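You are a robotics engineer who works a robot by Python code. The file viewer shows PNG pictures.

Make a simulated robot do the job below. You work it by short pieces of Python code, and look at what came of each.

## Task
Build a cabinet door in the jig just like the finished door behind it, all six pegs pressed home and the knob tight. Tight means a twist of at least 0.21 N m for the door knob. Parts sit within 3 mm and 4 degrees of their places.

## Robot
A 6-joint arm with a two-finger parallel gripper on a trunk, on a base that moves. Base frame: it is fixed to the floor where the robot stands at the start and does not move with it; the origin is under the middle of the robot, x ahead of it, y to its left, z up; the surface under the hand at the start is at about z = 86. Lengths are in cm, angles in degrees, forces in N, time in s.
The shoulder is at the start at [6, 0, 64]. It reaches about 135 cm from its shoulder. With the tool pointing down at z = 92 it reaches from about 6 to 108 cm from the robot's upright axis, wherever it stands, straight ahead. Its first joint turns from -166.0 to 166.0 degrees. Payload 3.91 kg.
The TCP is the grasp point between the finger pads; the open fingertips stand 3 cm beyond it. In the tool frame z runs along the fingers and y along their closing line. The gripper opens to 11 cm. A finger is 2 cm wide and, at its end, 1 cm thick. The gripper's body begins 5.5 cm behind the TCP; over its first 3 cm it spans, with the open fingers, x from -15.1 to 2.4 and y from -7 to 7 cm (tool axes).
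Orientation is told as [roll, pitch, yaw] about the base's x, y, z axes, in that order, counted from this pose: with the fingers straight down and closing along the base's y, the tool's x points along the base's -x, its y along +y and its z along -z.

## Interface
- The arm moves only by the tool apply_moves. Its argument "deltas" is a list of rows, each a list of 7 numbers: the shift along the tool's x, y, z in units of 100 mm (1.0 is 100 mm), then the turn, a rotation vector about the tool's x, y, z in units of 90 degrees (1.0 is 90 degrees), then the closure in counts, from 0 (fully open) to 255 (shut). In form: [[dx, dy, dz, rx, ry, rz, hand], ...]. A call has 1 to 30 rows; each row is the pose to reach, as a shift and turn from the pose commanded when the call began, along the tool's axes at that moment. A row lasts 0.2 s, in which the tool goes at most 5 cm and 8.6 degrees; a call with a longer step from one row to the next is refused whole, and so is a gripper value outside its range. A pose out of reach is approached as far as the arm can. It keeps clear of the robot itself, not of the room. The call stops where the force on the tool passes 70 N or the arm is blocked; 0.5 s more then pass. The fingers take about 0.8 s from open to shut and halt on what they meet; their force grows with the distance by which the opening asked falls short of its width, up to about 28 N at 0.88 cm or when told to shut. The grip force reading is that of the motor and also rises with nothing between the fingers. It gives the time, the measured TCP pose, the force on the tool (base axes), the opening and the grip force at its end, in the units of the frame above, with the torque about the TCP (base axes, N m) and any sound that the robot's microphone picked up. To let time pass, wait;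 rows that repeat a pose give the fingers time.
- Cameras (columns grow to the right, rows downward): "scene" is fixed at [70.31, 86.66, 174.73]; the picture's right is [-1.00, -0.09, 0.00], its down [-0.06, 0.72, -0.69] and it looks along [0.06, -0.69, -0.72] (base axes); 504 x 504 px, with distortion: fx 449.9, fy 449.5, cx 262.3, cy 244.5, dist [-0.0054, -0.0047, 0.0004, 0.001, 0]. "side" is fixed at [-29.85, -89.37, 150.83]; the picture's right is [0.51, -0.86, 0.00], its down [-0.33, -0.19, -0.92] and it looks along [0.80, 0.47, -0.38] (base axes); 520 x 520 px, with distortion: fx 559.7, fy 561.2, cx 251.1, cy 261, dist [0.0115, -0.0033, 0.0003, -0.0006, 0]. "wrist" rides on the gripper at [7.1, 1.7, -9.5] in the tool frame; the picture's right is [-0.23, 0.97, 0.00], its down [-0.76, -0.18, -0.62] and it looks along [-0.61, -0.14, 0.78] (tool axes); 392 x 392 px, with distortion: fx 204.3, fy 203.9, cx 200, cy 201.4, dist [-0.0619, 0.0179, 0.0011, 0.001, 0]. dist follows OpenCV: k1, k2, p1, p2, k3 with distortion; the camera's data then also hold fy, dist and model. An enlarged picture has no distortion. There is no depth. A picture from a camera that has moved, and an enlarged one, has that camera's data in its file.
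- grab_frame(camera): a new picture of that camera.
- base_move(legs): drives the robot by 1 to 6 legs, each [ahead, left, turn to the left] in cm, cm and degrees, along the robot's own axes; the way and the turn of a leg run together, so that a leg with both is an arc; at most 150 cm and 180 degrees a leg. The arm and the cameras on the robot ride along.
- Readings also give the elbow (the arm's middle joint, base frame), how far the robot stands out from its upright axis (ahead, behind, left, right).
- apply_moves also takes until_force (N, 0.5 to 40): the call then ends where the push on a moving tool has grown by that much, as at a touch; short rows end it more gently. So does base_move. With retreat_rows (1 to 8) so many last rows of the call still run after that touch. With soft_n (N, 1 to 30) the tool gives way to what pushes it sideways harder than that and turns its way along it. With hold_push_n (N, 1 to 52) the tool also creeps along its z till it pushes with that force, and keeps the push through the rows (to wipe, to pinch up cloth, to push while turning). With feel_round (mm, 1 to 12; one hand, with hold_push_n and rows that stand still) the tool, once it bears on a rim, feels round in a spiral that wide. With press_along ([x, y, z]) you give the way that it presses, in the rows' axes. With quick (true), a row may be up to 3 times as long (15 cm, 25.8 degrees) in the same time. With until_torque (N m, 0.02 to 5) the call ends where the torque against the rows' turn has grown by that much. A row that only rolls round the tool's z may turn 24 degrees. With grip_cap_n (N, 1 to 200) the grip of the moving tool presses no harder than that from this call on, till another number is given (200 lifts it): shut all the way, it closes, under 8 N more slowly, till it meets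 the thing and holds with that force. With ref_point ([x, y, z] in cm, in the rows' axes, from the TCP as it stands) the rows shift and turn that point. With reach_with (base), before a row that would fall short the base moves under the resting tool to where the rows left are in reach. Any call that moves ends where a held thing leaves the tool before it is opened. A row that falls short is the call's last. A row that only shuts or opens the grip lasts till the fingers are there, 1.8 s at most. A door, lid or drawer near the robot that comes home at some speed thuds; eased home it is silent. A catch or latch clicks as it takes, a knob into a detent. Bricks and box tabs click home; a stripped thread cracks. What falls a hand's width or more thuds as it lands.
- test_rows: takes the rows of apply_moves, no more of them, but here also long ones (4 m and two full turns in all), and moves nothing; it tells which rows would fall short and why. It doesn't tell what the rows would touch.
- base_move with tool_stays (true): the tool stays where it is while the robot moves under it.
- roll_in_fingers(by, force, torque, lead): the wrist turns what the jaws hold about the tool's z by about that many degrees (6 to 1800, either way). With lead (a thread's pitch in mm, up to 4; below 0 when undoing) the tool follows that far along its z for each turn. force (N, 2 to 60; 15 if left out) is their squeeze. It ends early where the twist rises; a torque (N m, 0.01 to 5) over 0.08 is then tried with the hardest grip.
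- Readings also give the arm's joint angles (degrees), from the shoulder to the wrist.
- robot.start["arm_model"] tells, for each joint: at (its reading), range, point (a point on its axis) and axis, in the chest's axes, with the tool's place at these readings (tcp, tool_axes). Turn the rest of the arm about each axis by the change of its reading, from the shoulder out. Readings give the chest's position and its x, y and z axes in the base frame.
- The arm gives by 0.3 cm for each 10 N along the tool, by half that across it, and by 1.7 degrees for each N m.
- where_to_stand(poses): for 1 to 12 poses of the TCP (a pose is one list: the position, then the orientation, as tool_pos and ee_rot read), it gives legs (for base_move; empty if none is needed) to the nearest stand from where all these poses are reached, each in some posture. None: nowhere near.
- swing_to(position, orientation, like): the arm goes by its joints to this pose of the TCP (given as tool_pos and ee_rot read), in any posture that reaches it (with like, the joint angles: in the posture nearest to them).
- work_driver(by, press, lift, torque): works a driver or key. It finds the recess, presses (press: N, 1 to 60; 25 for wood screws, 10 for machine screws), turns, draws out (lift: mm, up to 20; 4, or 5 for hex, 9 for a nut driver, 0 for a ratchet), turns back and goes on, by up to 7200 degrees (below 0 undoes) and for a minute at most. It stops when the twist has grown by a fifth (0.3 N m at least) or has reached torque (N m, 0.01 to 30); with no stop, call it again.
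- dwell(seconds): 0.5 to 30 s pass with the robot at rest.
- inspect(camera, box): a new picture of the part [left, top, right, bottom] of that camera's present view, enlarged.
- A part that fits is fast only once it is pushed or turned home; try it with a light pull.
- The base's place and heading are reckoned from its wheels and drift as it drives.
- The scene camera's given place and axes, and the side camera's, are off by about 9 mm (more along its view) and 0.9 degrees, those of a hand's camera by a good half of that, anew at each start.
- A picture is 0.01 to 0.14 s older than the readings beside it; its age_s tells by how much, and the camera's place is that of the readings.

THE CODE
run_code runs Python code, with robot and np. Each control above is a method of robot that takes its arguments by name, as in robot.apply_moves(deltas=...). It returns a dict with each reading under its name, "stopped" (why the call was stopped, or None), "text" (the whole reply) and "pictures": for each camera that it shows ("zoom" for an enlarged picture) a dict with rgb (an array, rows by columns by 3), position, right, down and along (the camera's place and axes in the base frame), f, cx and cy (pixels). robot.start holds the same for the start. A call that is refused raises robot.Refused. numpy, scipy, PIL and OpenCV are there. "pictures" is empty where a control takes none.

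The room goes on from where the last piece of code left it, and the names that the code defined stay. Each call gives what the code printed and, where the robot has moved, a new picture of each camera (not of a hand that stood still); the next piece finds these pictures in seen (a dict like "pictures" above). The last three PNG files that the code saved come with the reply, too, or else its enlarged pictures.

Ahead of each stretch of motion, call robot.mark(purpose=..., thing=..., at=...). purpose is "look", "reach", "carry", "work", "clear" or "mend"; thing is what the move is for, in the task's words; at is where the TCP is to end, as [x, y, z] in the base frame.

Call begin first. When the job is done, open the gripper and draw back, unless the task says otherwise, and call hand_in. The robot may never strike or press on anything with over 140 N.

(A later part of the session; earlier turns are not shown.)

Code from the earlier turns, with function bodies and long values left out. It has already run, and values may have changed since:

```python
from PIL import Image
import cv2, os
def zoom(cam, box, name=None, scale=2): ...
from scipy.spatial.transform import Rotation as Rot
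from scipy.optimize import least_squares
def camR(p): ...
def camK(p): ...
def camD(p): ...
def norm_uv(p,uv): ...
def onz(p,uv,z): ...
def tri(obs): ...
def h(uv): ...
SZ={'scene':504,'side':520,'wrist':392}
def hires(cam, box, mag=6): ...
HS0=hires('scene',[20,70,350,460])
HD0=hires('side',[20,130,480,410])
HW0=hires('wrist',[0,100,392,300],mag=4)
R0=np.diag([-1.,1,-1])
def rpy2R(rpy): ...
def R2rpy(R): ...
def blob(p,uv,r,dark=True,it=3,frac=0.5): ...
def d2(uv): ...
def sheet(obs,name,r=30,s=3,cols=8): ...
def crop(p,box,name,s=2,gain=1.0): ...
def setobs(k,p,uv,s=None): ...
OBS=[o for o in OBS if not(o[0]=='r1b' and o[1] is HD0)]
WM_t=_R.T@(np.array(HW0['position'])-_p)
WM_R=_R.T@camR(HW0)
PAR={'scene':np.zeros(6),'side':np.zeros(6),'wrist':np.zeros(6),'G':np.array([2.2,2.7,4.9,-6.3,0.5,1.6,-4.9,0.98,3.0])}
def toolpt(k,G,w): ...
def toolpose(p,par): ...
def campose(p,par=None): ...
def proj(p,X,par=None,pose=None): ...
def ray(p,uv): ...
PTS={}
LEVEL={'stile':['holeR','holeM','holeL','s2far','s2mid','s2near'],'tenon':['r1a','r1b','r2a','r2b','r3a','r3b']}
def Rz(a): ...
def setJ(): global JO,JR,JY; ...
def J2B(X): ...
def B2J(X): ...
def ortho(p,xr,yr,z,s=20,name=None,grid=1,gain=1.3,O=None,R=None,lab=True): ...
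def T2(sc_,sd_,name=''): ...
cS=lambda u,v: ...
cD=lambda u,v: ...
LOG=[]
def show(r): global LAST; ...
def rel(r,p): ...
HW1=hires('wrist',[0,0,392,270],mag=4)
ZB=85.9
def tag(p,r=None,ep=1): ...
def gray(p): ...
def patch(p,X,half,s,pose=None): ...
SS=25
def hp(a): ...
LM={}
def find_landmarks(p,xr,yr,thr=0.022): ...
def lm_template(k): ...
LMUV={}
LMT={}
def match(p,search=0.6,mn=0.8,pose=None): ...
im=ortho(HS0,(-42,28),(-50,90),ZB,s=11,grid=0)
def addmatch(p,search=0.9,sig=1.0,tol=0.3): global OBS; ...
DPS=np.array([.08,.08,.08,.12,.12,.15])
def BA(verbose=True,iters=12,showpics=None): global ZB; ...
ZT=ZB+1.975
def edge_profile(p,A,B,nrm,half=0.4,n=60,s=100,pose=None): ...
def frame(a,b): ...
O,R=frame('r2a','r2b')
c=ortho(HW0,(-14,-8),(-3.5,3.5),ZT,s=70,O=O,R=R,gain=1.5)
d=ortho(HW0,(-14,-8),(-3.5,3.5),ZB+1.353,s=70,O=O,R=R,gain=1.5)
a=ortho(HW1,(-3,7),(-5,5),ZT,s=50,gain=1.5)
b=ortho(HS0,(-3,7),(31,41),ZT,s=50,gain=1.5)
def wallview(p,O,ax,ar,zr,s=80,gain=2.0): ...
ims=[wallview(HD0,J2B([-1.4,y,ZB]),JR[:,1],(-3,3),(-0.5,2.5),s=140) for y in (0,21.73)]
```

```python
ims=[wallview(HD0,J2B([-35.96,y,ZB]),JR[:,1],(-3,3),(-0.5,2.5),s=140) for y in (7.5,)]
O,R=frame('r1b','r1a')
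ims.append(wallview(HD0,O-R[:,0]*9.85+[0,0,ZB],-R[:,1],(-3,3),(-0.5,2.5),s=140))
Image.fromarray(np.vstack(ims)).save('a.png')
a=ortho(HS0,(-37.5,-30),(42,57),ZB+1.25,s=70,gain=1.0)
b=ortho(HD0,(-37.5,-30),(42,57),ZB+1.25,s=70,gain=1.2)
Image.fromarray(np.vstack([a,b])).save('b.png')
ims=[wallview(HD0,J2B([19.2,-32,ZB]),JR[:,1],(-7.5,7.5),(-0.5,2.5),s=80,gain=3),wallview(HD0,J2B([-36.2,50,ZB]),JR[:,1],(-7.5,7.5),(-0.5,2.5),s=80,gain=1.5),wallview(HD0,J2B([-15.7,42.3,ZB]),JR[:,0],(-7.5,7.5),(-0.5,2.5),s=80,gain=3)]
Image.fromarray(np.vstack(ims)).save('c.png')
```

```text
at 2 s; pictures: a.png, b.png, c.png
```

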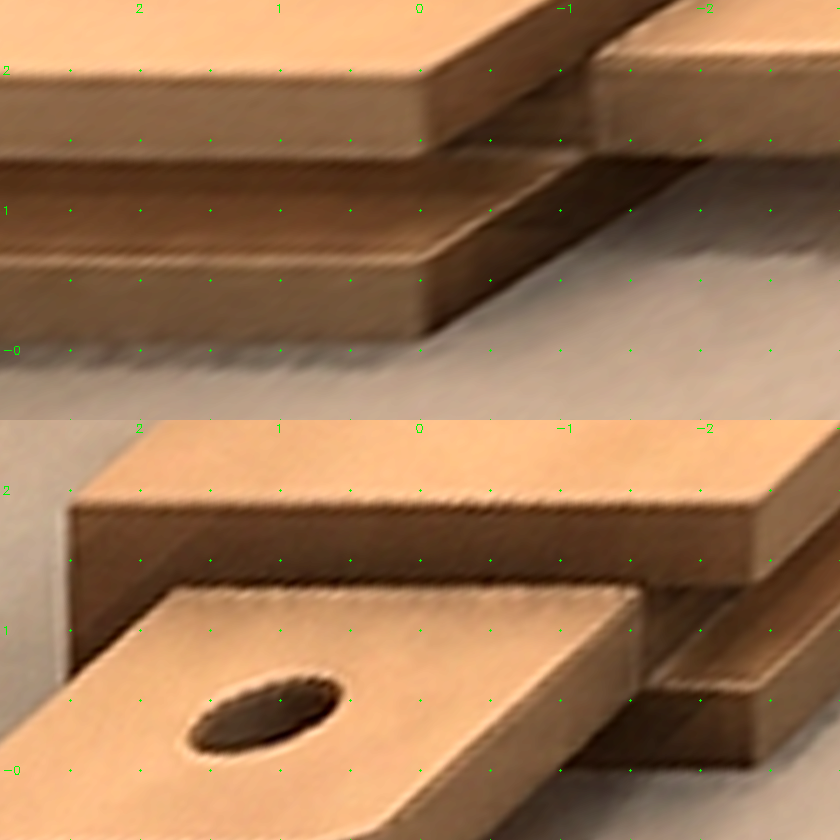

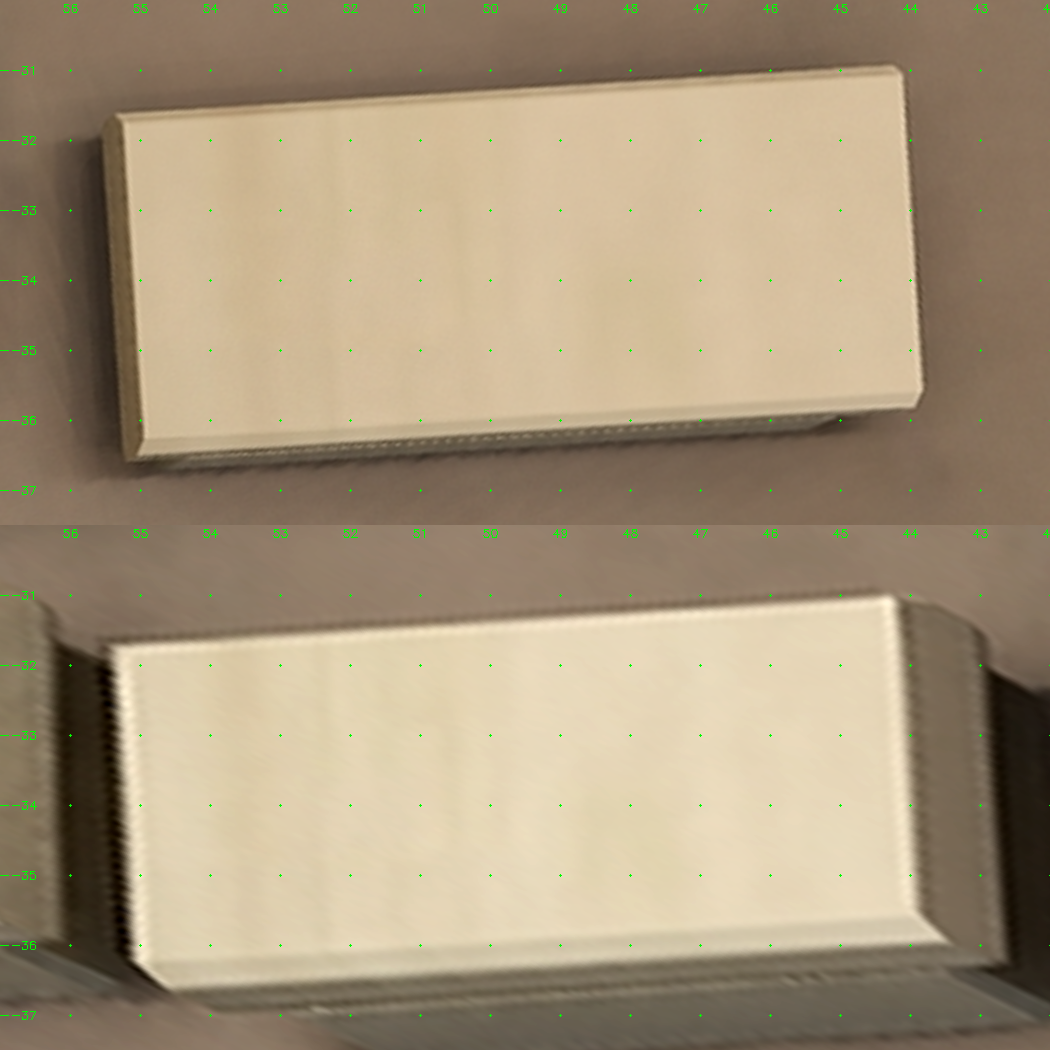

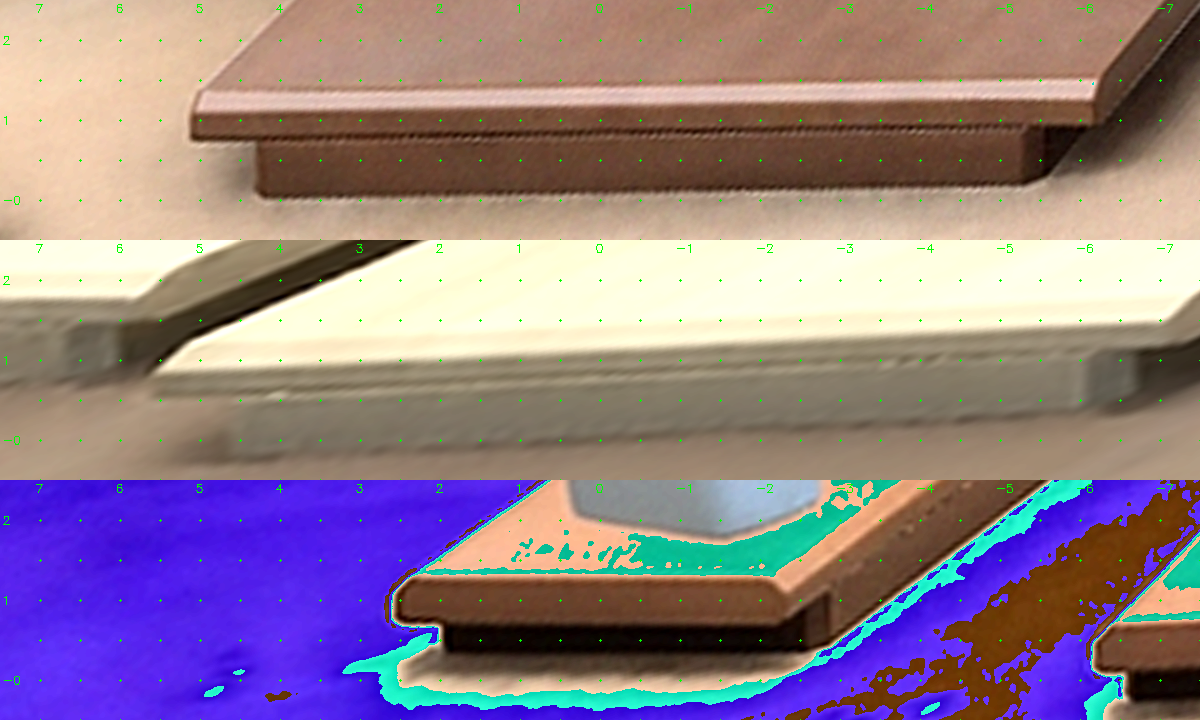

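```python
_campose0=campose
def campose(p,par=None):
    if par is None and 'pose' in p: return p['pose']
    return _campose0(p,par)
def RJ(yaw): return Rz(JY+yaw)@R0
def yawJ(R): 
    return (np.degrees(np.arctan2(-R[1,0],-R[0,0]))-JY+180)%360-180
def tilt(R):
    z=JR.T@R[:,2]; return np.degrees(z[:2])
def cnt(w): return int(round(np.clip(255*(1-w/11.0),0,255)))
CMD=list(toolpose(HW1,PAR)); GRIP=0
CYAW=yawJ(CMD[1])
def mkrows(poses,grips):
    t,R=CMD; rows=[]
    for (p,Q),g in zip(poses,grips):
        d=R.T@(p-t)/10; rv=np.degrees(Rot.from_matrix(R.T@Q).as_rotvec())/90
        rows.append([*map(float,d),*map(float,rv),int(g)])
    return rows
def plan(way,v=4.0,w=7.5,rad=4.0,acc=2.0,dec=3.0,vend=None):
    """way: list of (J position, J yaw); returns poses for rows, corners rounded, eased"""
    P=[np.append(B2J(CMD[0]),CYAW)]+[np.array([*p,y],float) for p,y in way]
    dense=[P[0]]
    for i in range(1,len(P)-1):
        a,b,c=P[i-1],P[i],P[i+1]; la=np.linalg.norm((b-a)[:3]); lc=np.linalg.norm((c-b)[:3])
        ra=rad[i-1] if isinstance(rad,(list,tuple)) else rad
        A=b+(a-b)*min(ra/max(la,1e-6),0.5); C=b+(c-b)*min(ra/max(lc,1e-6),0.5)
        dense+=list(np.linspace(dense[-1],A,20)[1:])
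        for s in np.linspace(0,1,21)[1:]: dense.append((1-s)**2*A+2*s*(1-s)*b+s*s*C)
    dense+=list(np.linspace(dense[-1],P[-1],20)[1:]); D=np.array(dense)
    c=np.maximum(np.linalg.norm(np.diff(D[:,:3],axis=0),axis=1)/v,abs(np.diff(D[:,3]))/w)+1e-9
    S=np.concatenate([[0],np.cumsum(c)]); n=max(2,int(np.ceil(S[-1]+(acc+dec)/2)))
    while True:
        tt=(np.arange(n)+0.5); sp_=np.minimum(1,np.minimum(tt/max(acc,1e-3),(n-tt)/max(dec,1e-3)))
        if sp_.max()*S[-1]/sp_.sum()<=1.0001: break
        n+=1
    s=np.cumsum(sp_)/sp_.sum()*S[-1]
    W=np.stack([np.interp(s,S,D[:,k]) for k in range(4)],1)
    # what is left of a lean is taken out over the first rows
    E=Rot.from_matrix(CMD[1]@RJ(CYAW).T).as_rotvec()
    return [(J2B(q[:3]),Rot.from_rotvec(E*(1-f)).as_matrix()@RJ(q[3])) for q,f in zip(W,s/S[-1])],W
def brief(r):
    print('t%.1f'%r['clock'],'J',B2J(r['tool_pos']),'yaw %.1f'%yawJ(rpy2R(r['ee_rot'])),'rp',r['ee_rot'][:2],'F(J)',JR.T@np.array(r['contact_force']),'M(J)',JR.T@np.array(r['moment']),'w',r['width'],'gf',r['grip_force'],'q',r['joint angles'],'STOP:' if r['stopped'] else '',r['stopped'] or '')
    known=('clock','tool_pos','ee_rot','contact_force','moment','width','grip_force','joint angles','elbow','robot x','stands out','chest')
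    for l in r['text'].split('\n'):
        if not l.startswith(known): print('   >',l)
def send(poses,grips,yaw_end,**kw):
    global CMD,CYAW,GRIP,LAST
    r=robot.apply_moves(deltas=mkrows(poses,grips),**kw); LAST=r; LOG.append({k:v for k,v in r.items() if k!='pictures'})
    brief(r); GRIP=grips[-1]
    if r['stopped'] or 'hold_push_n' in kw or 'soft_n' in kw:
        CMD=[np.array(r['tool_pos'],float),rpy2R(r['ee_rot'])]
        y=yawJ(CMD[1]); CYAW=y+360*round((yaw_end-y)/360)
    else: CMD=list(poses[-1]); CYAW=yaw_end
    return r
def go(way,grip=None,gfrom=0,v=4.0,w=7.5,rad=4.0,acc=2.0,dec=3.0,tail=(),**kw):
    poses,W=plan(way,v,w,rad,acc,dec)
    g=[GRIP if (grip is None or i<gfrom) else grip for i in range(len(poses))]
    for gg in tail: poses.append(poses[-1]); g.append(gg)
    assert len(poses)<=30,len(poses)
    return send(poses,g,way[-1][1],**kw)
def mark(purpose,thing,J): robot.mark(purpose=purpose,thing=thing,at=[round(float(a),1) for a in J2B(J)])
def cam2tool(pose):
    c=PAR['wrist']; R=pose[1]@(WM_R@Rot.from_rotvec(np.radians(c[3:])).as_matrix()).T
    return pose[0]-R@(WM_t+c[:3]),R
STN=[HW0,HW1]
def locate(mag=3,box=(0,0,392,270),update=True,extra=()):
    global CMD,CYAW
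    p=tag(hires('wrist',list(box),mag)); p['id']=len(STN); STN.append(p); p['cmd']=(CMD[0].copy(),CMD[1].copy())
    pose=campose(p)
    for search in (0.8,0.3):
        m=match(p,search,pose=pose)
        if len(m)<5: print('few landmarks',len(m)); p['m']=m; return p
        X=np.array([PTS[a[0]] for a in m]); U=np.array([a[1] for a in m]); p0=pose
        def mk(x): return (p0[0]+x[:3],Rot.from_rotvec(np.radians(x[3:])).as_matrix()@p0[1])
        s=least_squares(lambda x:np.concatenate([(proj(p,X,pose=mk(x))-U).ravel()/0.5,x/0.3]),np.zeros(6),loss='cauchy',f_scale=2.0)
        pose=mk(s.x)
    e=np.hypot(*(proj(p,X,pose=pose)-U).T); p['m']=[a for a,ee in zip(m,e) if ee<2.5]
    sd_=np.sqrt(np.diag(np.linalg.inv(s.jac.T@s.jac)))
    p['pose']=pose; t,R=cam2tool(pose); p['true']=(t,R)
    print('loc %d: n=%d/%d med %.2f'%(p['id'],len(p['m']),len(m),np.median(e)),'TCP',B2J(t),'yaw %.2f'%yawJ(R),'tilt',tilt(R),'| true-cmd',JR.T@(t-CMD[0]),JR.T@np.degrees(Rot.from_matrix(R@CMD[1].T).as_rotvec()),'| true-read',JR.T@(t-p['read'][0]),JR.T@np.degrees(Rot.from_matrix(R@p['read'][1].T).as_rotvec()),'sd',sd_.max().round(3))
    if update:
        CMD=[t,R]; y=yawJ(R); CYAW=y+360*round((CYAW-y)/360)
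    return p
def partpose(a,b):
    A=B2J(PTS[a]);B=B2J(PTS[b]); return (A+B)[:2]/2,np.degrees(np.arctan2(*(A-B)[1::-1]))
c2,y2=partpose('r2a','r2b'); print(c2,y2,B2J(CMD[0]),CYAW)
ZG=ZB+3.3
mark('reach','middle rail',[*c2,ZG])
r=go([([c2[0]+0.5,c2[1]+1,ZG+9],y2),([*c2,ZG+5],y2)],grip=cnt(7.2))
W=locate()
Image.fromarray(W['rgb']).save('a.png')
```

```text
[-21.71  -9.43] -4.147259944701467 [-14.59   7.5  108.02] 16.35227423702841
t5.0 J [-21.91  -9.4   94.46] yaw -3.9 rp [0.2, 0.1] F(J) [ 0.05 -0.51 -0.5 ] M(J) [-0.03  0.    0.01] w 7.18 gf 0.0 q [22.8, -12.6, 0.0, 115.5, 0.2, 77.1, -2.6]  
   > joints allow a turn about the tool's z of: [170.0, -170.0]
loc 2: n=8/10 med 0.54 TCP [-21.63  -9.23  94.7 ] yaw -3.90 tilt [-0.14  0.27] | true-cmd [0.08 0.2  0.25] [0.27 0.14 0.25] | true-read [0.28 0.18 0.24] [ 0.06  0.05 -0.04] sd 0.167
at 5 s; pictures: scene, wrist, side, a.png
```

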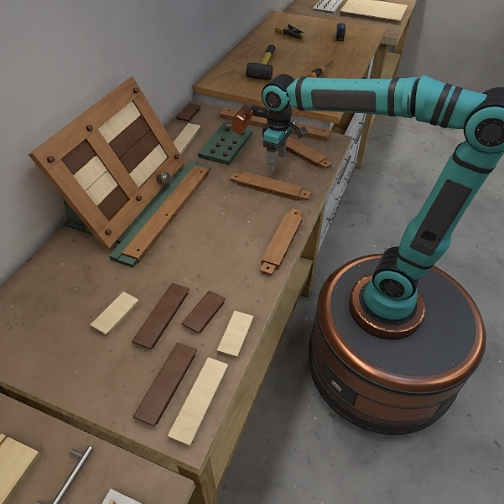

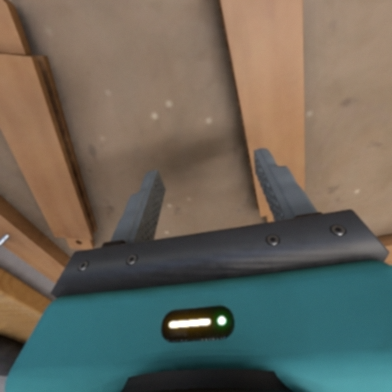

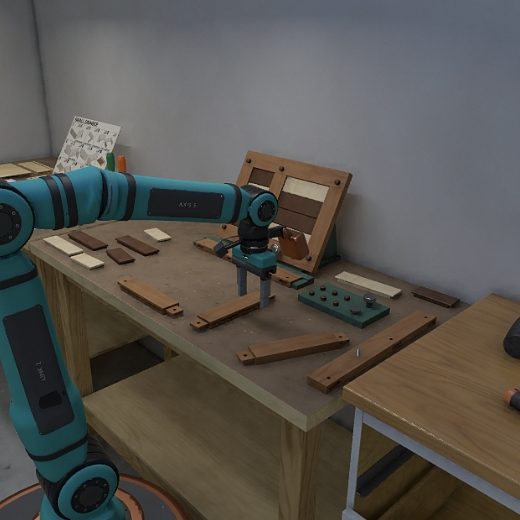

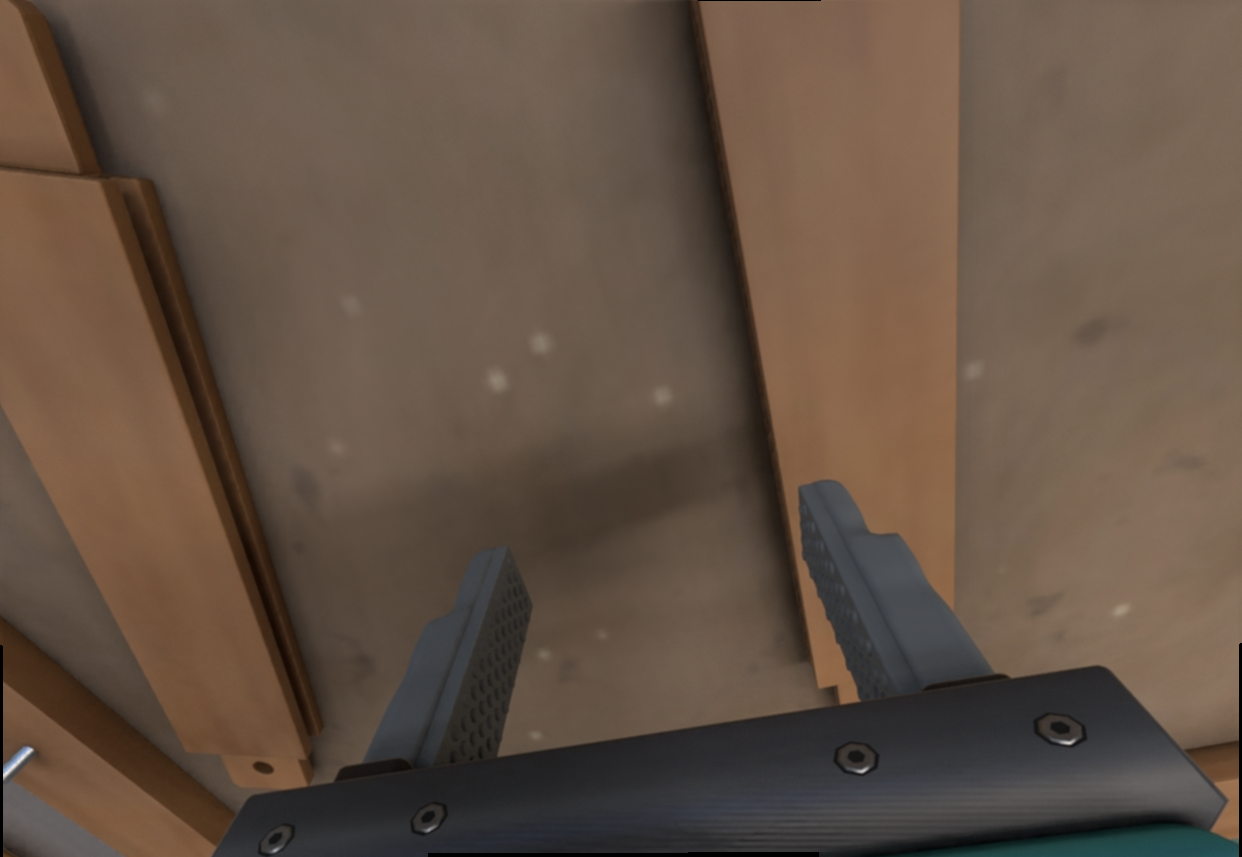

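```python
HS2=tag(hires('scene',[160,85,345,290])); HD2=tag(hires('side',[170,215,350,375]))
HS2['id']=HD2['id']=2
ortho(HS2,(-42,10),(-42,32),ZT,s=16,name='a.png',grid=5)
ortho(HD2,(-42,10),(-42,32),ZT,s=16,name='b.png',grid=5)
d=[]
for c in ('scene','side'):
    a=robot.start['pictures'][c]['rgb'].astype(int); b=seen[c]['rgb'].astype(int)
    d.append(cv2.resize(np.clip(abs(a-b).max(2)*4,0,255).astype(np.uint8),(700,700)))
Image.fromarray(np.hstack(d)).save('c.png')
```

```text
at 5 s; pictures: a.png, b.png, c.png
```

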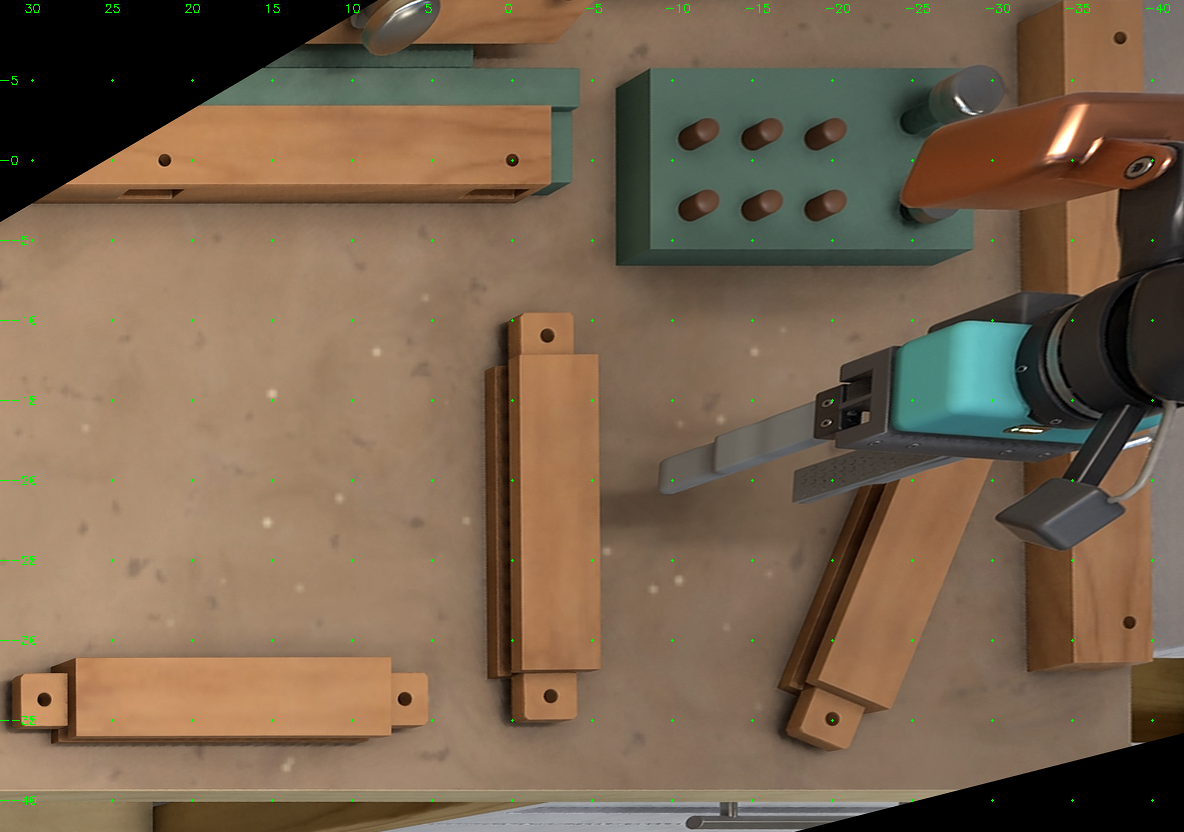

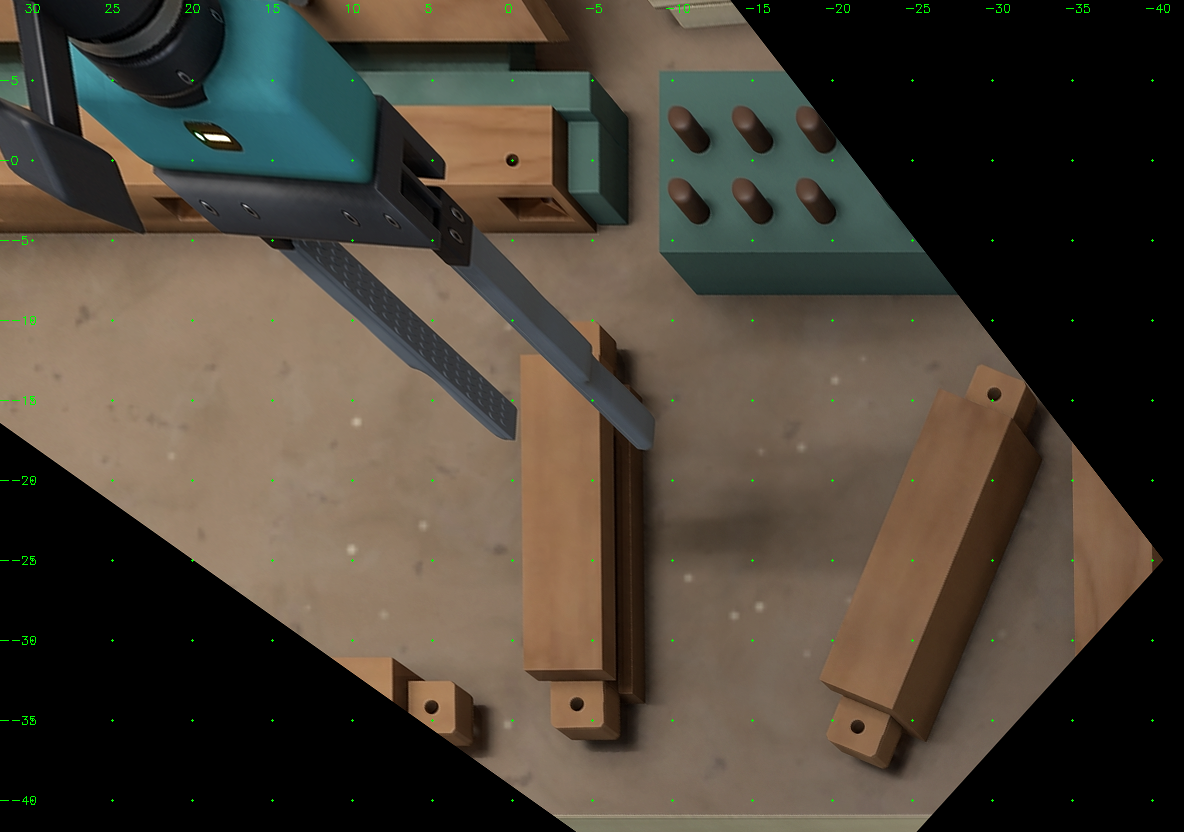

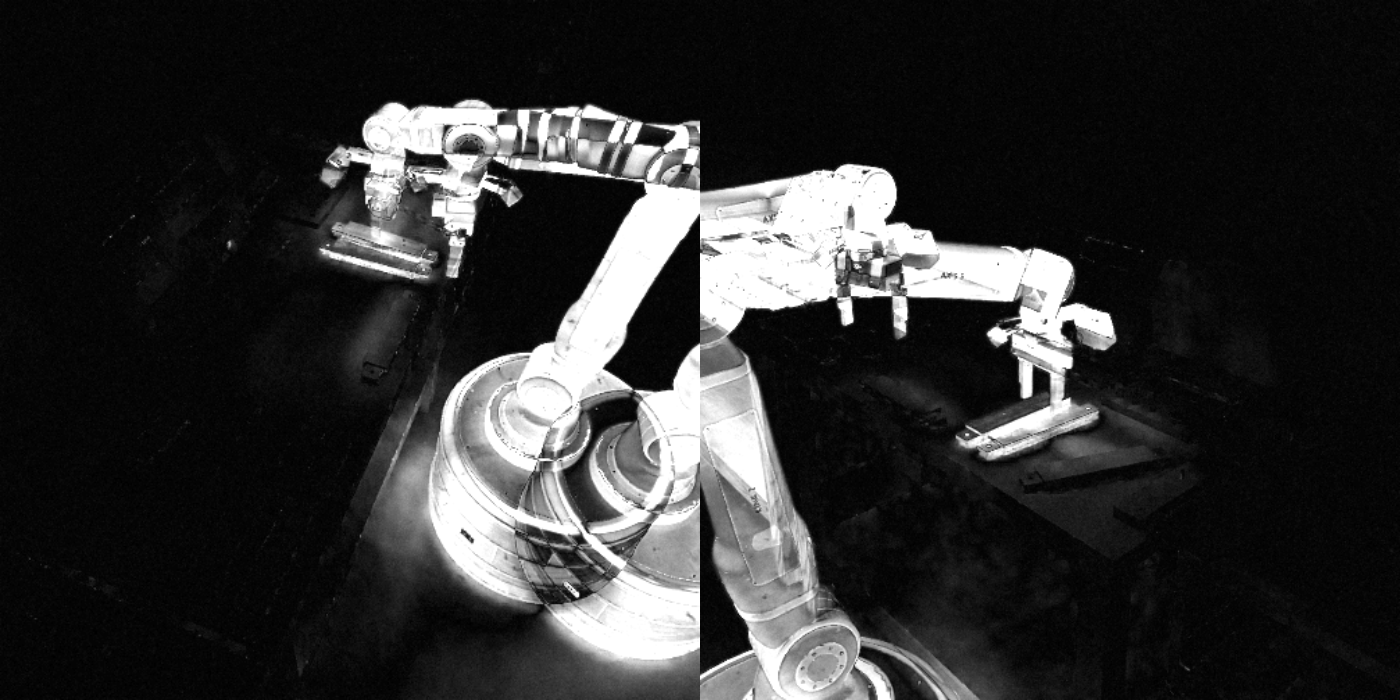

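```python
def symm(p,uv,r,srch=6):
    """centre of best point symmetry near uv"""
    g=gray(p); best=None; u0,v0=int(round(uv[0])),int(round(uv[1]))
    a=np.arange(-r,r+1); m=(a[:,None]**2+a[None,:]**2<=r*r)
    def cost(u,v):
        w=cv2.getRectSubPix(g,(2*r+1,2*r+1),(float(u),float(v))); x=w[m]; y=w[::-1,::-1][m]
        x=x-x.mean();y=y-y.mean(); return -(x*y).sum()/((x*x).sum()+50*m.sum())
    c=[(cost(u,v),u,v) for u in np.arange(u0-srch,u0+srch+.1,0.5) for v in np.arange(v0-srch,v0+srch+.1,0.5)]
    _,u,v=min(c)
    c=[(cost(a_,b_),a_,b_) for a_ in np.arange(u-.5,u+.51,0.1) for b_ in np.arange(v-.5,v+.51,0.1)]
    s,u,v=min(c); return (float(u),float(v)),-s
def screws(p,t,R,names,r=6):
    out=[]
    for k in names:
        uv=proj(p,t+R@toolpt(k,PAR['G'],p['w'])); q,s=symm(p,uv,r,5); out.append((k,p,q,0.8)); print(k,np.array(q)-uv,round(s,2))
    return out
t,R=W['true']
new=screws(HS2,t,R,['T_fpp','T_fmp'],6)+screws(HD2,t,R,['T_fpm','T_fmm','T_b1p','T_b2p','T_b1m','T_b2m'],6)
ZTN=ZB+1.353
hs=[('r2a2',HS2,blob(HS2,proj(HS2,J2B([-11.3,-2.85,ZTN])),14),0.7),('r2b2',HS2,blob(HS2,proj(HS2,J2B([-33.95,-3.05,ZTN])),14),0.7),('r2b2',HD2,blob(HD2,proj(HD2,J2B([-33.95,-3.05,ZTN])),17),0.7),
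 ('r3b',HS2,blob(HS2,proj(HS2,PTS['r3b']),14),0.7),('s2near',HS2,blob(HS2,proj(HS2,PTS['s2near']),12),0.7),('r3a',W,blob(W,(263,768),14),1.0)]
sheet(new+hs,'a.png',r=20,s=4,cols=7)
```

```text
T_fpp [0.11 0.56] 0.55
T_fmp [0.33 0.83] 0.62
T_fpm [-0.2  -0.39] 0.5
T_fmm [-0.47 -0.23] 0.52
T_b1p [-0.02 -3.04] 0.55
T_b2p [-0.14 -2.68] 0.44
T_b1m [-1.25 -0.12] 0.47
T_b2m [-0.18 -3.2 ] 0.43
at 5 s; pictures: a.png
```

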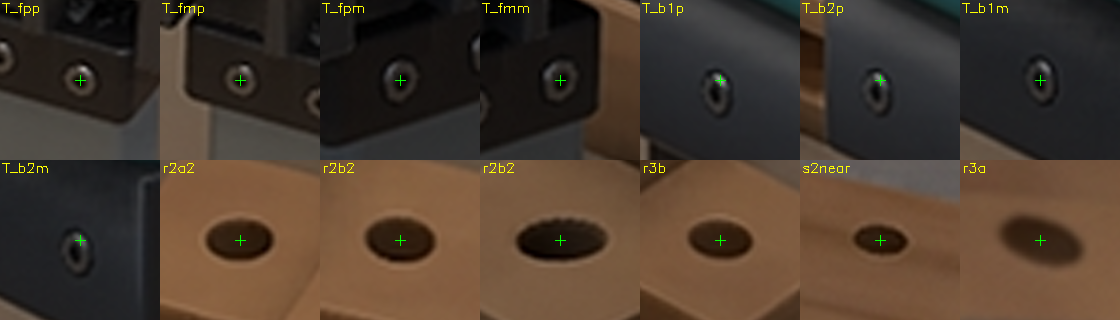

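```python
OBS+= [o for o in new if o[0] not in('T_b1p','T_b2p','T_b2m')]+hs
for o in new:
    if o[0] in('T_b1p','T_b2p','T_b2m'): OBS.append((o[0],o[1],(o[2][0]-0.7,o[2][1]+3.0),1.0))
LEVEL['tenon']+=['r2a2','r2b2']
print(find_landmarks(HW1,(-38,25),(-40,76),0.012),find_landmarks(HW0,(-38,25),(-40,76),0.012),find_landmarks(W,(-38,25),(-40,76),0.012),find_landmarks(HS2,(-38,25),(-40,76),0.014),find_landmarks(HS0,(-38,25),(-40,76),0.014),find_landmarks(HD0,(-38,25),(-40,76),0.018))
for p in (HS0,HD0,HW0,HW1,HS2,HD2,W): print(addmatch(p,0.3,tol=0.12),end=' ')
def toBA(p):
    t,R=p['true']; t0,R0_=p['tool']
    PAR['dp%d'%p['id']]=np.concatenate([t-t0,np.degrees(Rot.from_matrix(R@R0_.T).as_rotvec())]); p.pop('pose',None)
toBA(W)
BA()
print(B2J(toolpose(W,PAR)[0]))
for k in PTS:
    if k not in LM: print(k,B2J(PTS[k]))
im=ortho(HS0,(-42,28),(-50,90),ZB,s=11,grid=0)
n={}
for o in OBS: n[o[0]]=n.get(o[0],0)+1
for k in LM:
    X=B2J(PTS[k]); cv2.circle(im,(int((90-X[1])*11),int((28-X[0])*11)),5,(0,255,0) if n[k]>1 else (255,0,0),1)
Image.fromarray(im).save('a.png')
```

```text
60 28 16 34 54 70
69 215 63 66 125 123 17 scene 0 243 med 0.19 
side 0 253 med 0.20 
wrist 0 100 med 0.29 
wrist 1 103 med 0.25 
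scene 2 155 med 0.20 
side 2 130 med 0.22 
wrist 2 29 med 0.25 
scene [ 0.56 -0.22 -0.81  0.12  0.93 -0.82] +- [0.22 0.13 0.41 0.03 0.08 0.08]
side [-0.55  0.1  -0.05  0.09  0.11 -0.51] +- [0.26 0.08 0.44 0.01 0.11 0.04]
wrist [ 0.63 -0.37 -1.37 -0.   -0.1  -0.48] +- [0.03 0.02 0.07 0.07 0.09 0.07]
G [ 2.3   2.51  4.57 -6.28  0.56  1.63 -4.74  0.96  3.01] +- [0.03 0.01 0.02 0.07 0.01 0.04 0.07 0.02 0.05]
ep0 [-0.18 -0.06 -0.26] +- [0.12 0.12 0.18]
dp0 [-0.   -0.   -0.03  0.03  0.02 -0.01] +- [0.08 0.08 0.05 0.05 0.07 0.15]
dp1 [-0.09 -0.01 -0.07 -0.06  0.05 -0.  ] +- [0.06 0.06 0.05 0.06 0.08 0.1 ]
zb [85.94] +- [0.1]
dp2 [ 0.11  0.01  0.09 -0.01 -0.02 -0.06] +- [0.06 0.06 0.05 0.07 0.08 0.1 ]
stile 1.9908000663378829
tenon 1.3616657718084895
J [ 97.03 -26.51   0.  ] -16.585562715710424
[-21.81  -9.28  94.55]
holeL [ 0.   36.82 87.94]
holeM [ 0.01 21.89 87.94]
holeR [ 0.    0.   87.94]
r1a [-33.74   6.1   87.31]
r1b [-33.74  28.94  87.47]
r2a [-10.47 -10.33  87.31]
r2b [-33.27  -8.68  87.31]
r3a [-13.85 -29.68  87.31]
r3b [-34.99 -21.    87.31]
s2far [  7.72 -38.25  87.94]
s2mid [ -7.19 -38.5   87.94]
s2near [-29.08 -38.85  87.94]
r2b2 [-33.55  -3.15  87.31]
at 5 s; pictures: a.png
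```

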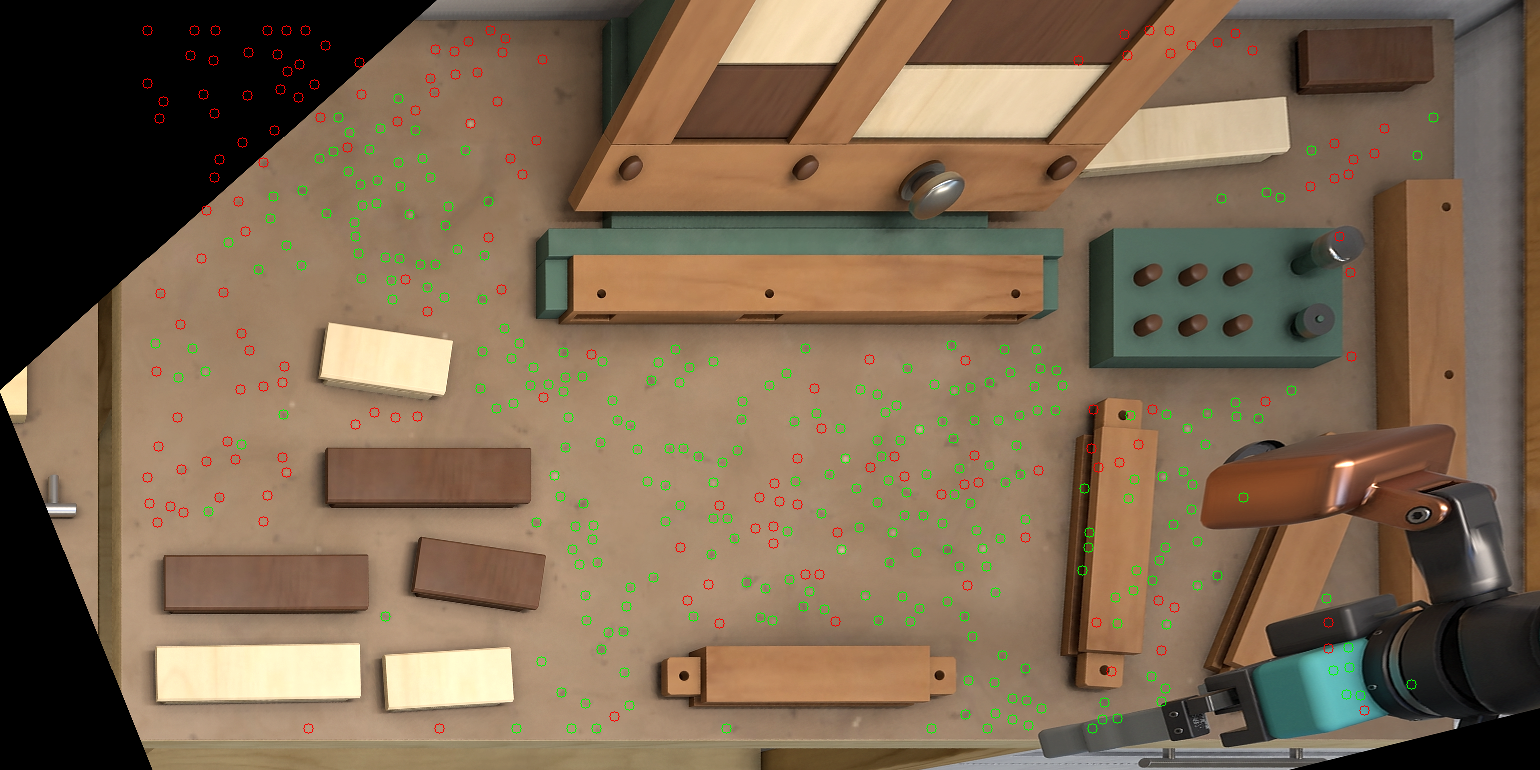

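```python
def refresh():
    global ZT,ZTN,ZG
    ZT=ZB+2.0; ZTN=ZB+1.365; ZG=ZB+3.3
    for k in ('r1b','r2a2'):
        o=[o for o in OBS if o[0]==k]
        if len(o)==1: PTS[k]=onz(o[0][1],o[0][2],np.mean([PTS[a][2] for a in ('r1a','r3a')]))
refresh()
CMD=list(toolpose(W,PAR)); CYAW=yawJ(CMD[1])
c2,y2=partpose('r2a2','r2b2'); print(c2,y2,np.linalg.norm(PTS['r2a2']-PTS['r2b2']))
mark('reach','middle rail',[*c2,ZG])
r=go([([*c2,ZG+4.2],y2),([*c2,ZG],y2)],v=2.0,rad=2.0)
W=locate()
Image.fromarray(W['rgb']).save('a.png')
```

```text
[-22.12  -3.04] 0.5233364129828982 22.85729847258644
t7.1 J [-22.16  -3.04  89.19] yaw -0.0 rp [-0.1, 0.0] F(J) [ 0.2  -0.67  0.3 ] M(J) [ 0.02 -0.03  0.01] w 7.18 gf 0.1 q [14.9, -12.2, 0.0, 120.8, -0.1, 71.3, 1.4]  
   > joints allow a turn about the tool's z of: [170.0, -170.0]
loc 3: n=16/17 med 0.55 TCP [-22.12  -3.08  89.27] yaw 0.09 tilt [ 0.07 -0.09] | true-cmd [ 0.01 -0.04  0.02] [-0.09 -0.07 -0.43] | true-read [ 0.04 -0.04  0.08] [ 0.01 -0.07  0.1 ] sd 0.087
at 7 s; pictures: scene, wrist, side, a.png
```

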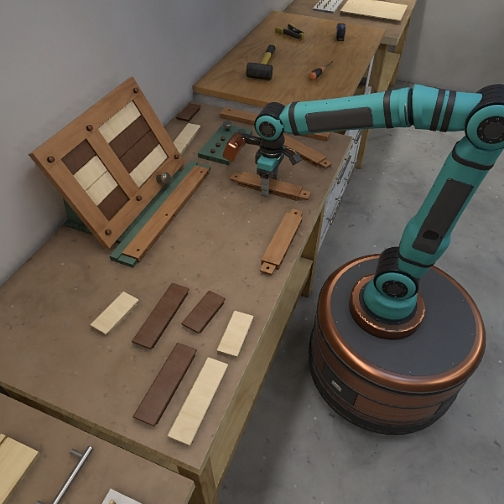

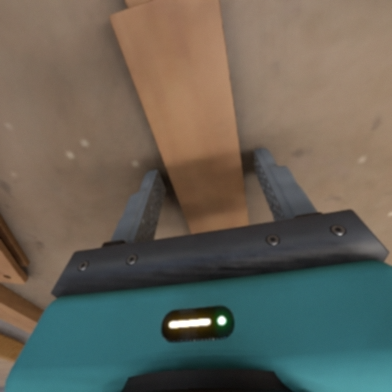

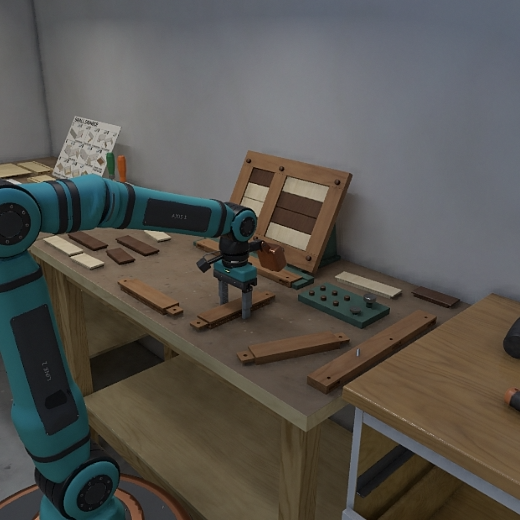

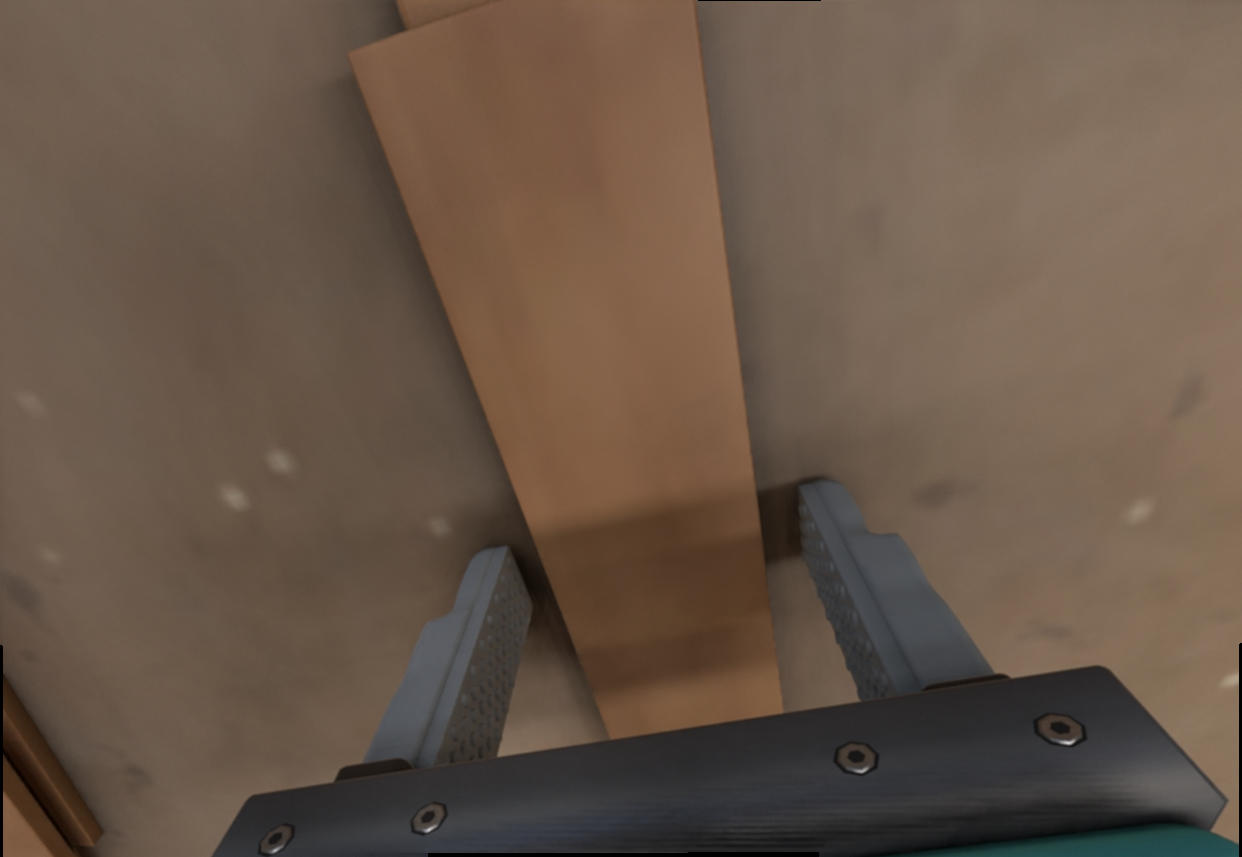

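```python
def grip(g,n=1,**kw):
    return send([tuple(CMD)]*n,[g]*n,CYAW,**kw)
W3=W
CMD[1]=Rz(0.2)@CMD[1]; CYAW+=0.2
r=grip(255,1)
YM=B2J(PTS['holeM'])[1]; YL=B2J(PTS['holeL'])[1]
z0=CMD[0][2]
mark('carry','middle rail',[-15.0,YM,z0+0.1])
r=go([([-22.12,-3.06,z0+4],0.3),([-15.6,YM,z0+4],0),([-15.0,YM,z0+0.1],0)],v=3.5,rad=3.0,tail=[255,255])
W=locate(update=False)
Image.fromarray(W['rgb']).save('a.png')
```

```text
t8.1 J [-22.12  -3.01  89.18] yaw -0.0 rp [-0.1, 0.0] F(J) [-0.35  0.83  0.7 ] M(J) [ 0.02  0.07 -0.02] w 4.97 gf 28.5 q [14.9, -12.2, 0.0, 120.8, -0.1, 71.3, 1.5]  
   > mean force: [0.06, 0.17, 0.21]
   > joints allow a turn about the tool's z of: [170.0, -170.0]
t11.5 J [-14.96  22.02  89.38] yaw -0.0 rp [-0.2, 0.1] F(J) [-1.66 -0.39 -1.9 ] M(J) [0.02 0.01 0.  ] w 4.97 gf 27.5 q [-10.2, 0.6, 0.0, 108.2, -0.1, 71.2, 26.6]  
   > mean force: [-0.11, 0.04, -1.43]
   > joints allow a turn about the tool's z of: [140.0, -190.0]
loc 4: n=23/24 med 0.34 TCP [-15.03  21.9   89.29] yaw 0.07 tilt [-0.06 -0.18] | true-cmd [-0.03  0.01 -0.08] [-0.18  0.06  0.07] | true-read [-0.06 -0.13 -0.09] [ 0.02 -0.04  0.09] sd 0.096
at 12 s; pictures: scene, wrist, side, a.png
```

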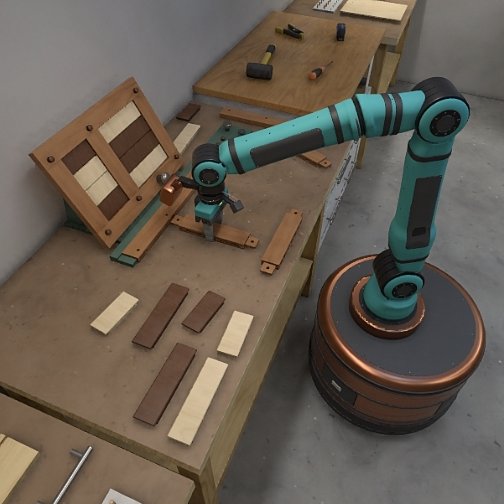

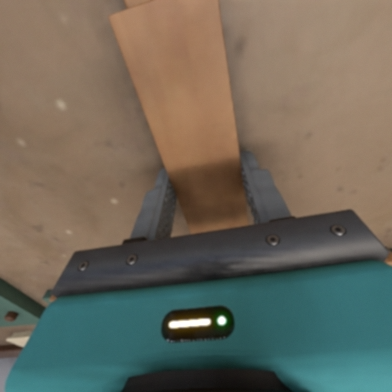

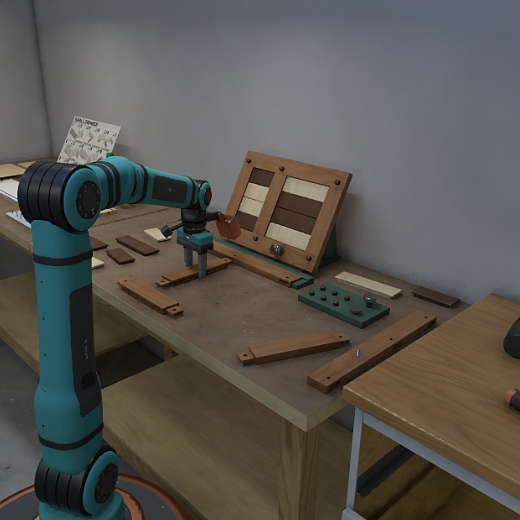

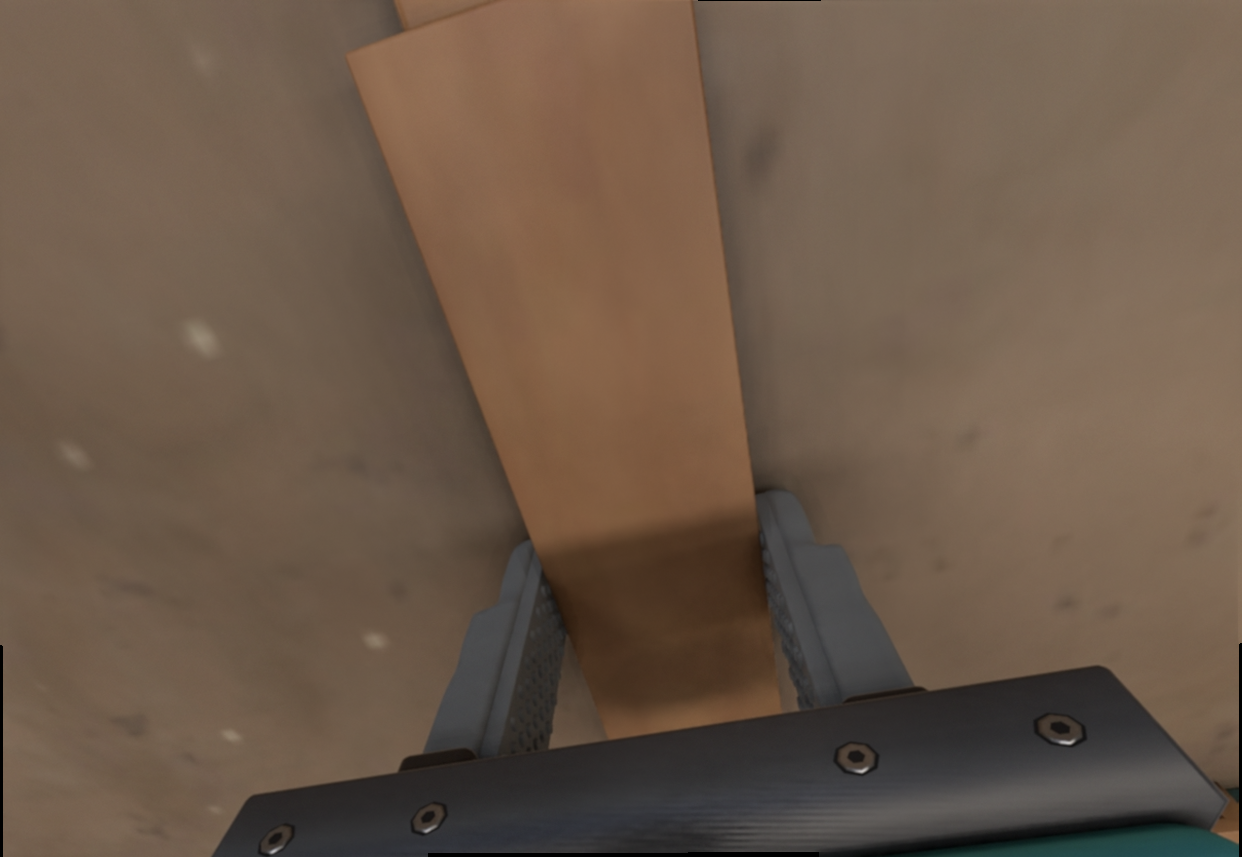

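```python
def look(cam,XJ,size=None):
    """one 6x picture round a jig-frame point"""
    b=dict(robot.start['pictures'][cam]); b['cam']=cam
    uv=proj(b,J2B(XJ)); n=SZ[cam]; t=size or int(np.ceil(n/6))
    x0=int(np.clip(round(uv[0]-t/2),0,n-t)); y0=int(np.clip(round(uv[1]-t/2),0,n-t))
    p=dict(robot.inspect(camera=cam,box=[x0,y0,x0+t,y0+t])['pictures']['zoom']); p['cam']=cam
    return p
def save(ps,name,s=1.5,gain=1.4):
    ims=[cv2.resize(np.clip(p['rgb']*float(gain),0,255).astype(np.uint8),(int(520*s),int(520*s)),interpolation=cv2.INTER_CUBIC) for p in ps]
    Image.fromarray(np.hstack(ims)).save(name)
def hole3(XJ,ps,r=13,label=''):
    ob=[(p,blob(p,proj(p,J2B(XJ)),r)) for p in ps]
    X,e=tri(ob); X=B2J(X); print(label,'hole',X[:2],'h %.3f'%(X[2]-ZB),'miss %.3f'%e[0],'on plane',[B2J(onz(p,uv,XJ[2]))[:2] for p,uv in ob]); return X
a=[look(c,[-8,YM,ZT]) for c in ('scene','side')]; b=[look(c,[-24,YM,ZT]) for c in ('scene','side')]
save(a,'a.png'); save(b,'b.png')
hole3([-3.6,YM,ZTN],a,label='far'); hole3([-26.45,YM,ZTN],b,label='near'); hole3([0,YM,ZT],a,r=10,label='stile')
```

```text
far hole [-3.61 21.97] h 1.396 miss 0.002 on plane [array([-3.59, 21.94]), array([-3.56, 22.03])]
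near hole [-26.46  21.8 ] h 1.406 miss 0.006 on plane [array([-26.46,  21.76]), array([-26.41,  21.88])]
stile hole [ 0.02 21.89] h 1.986 miss 0.001 on plane [array([ 0.01, 21.9 ]), array([-0.01, 21.86])]
at 12 s; pictures: a.png, b.png
```

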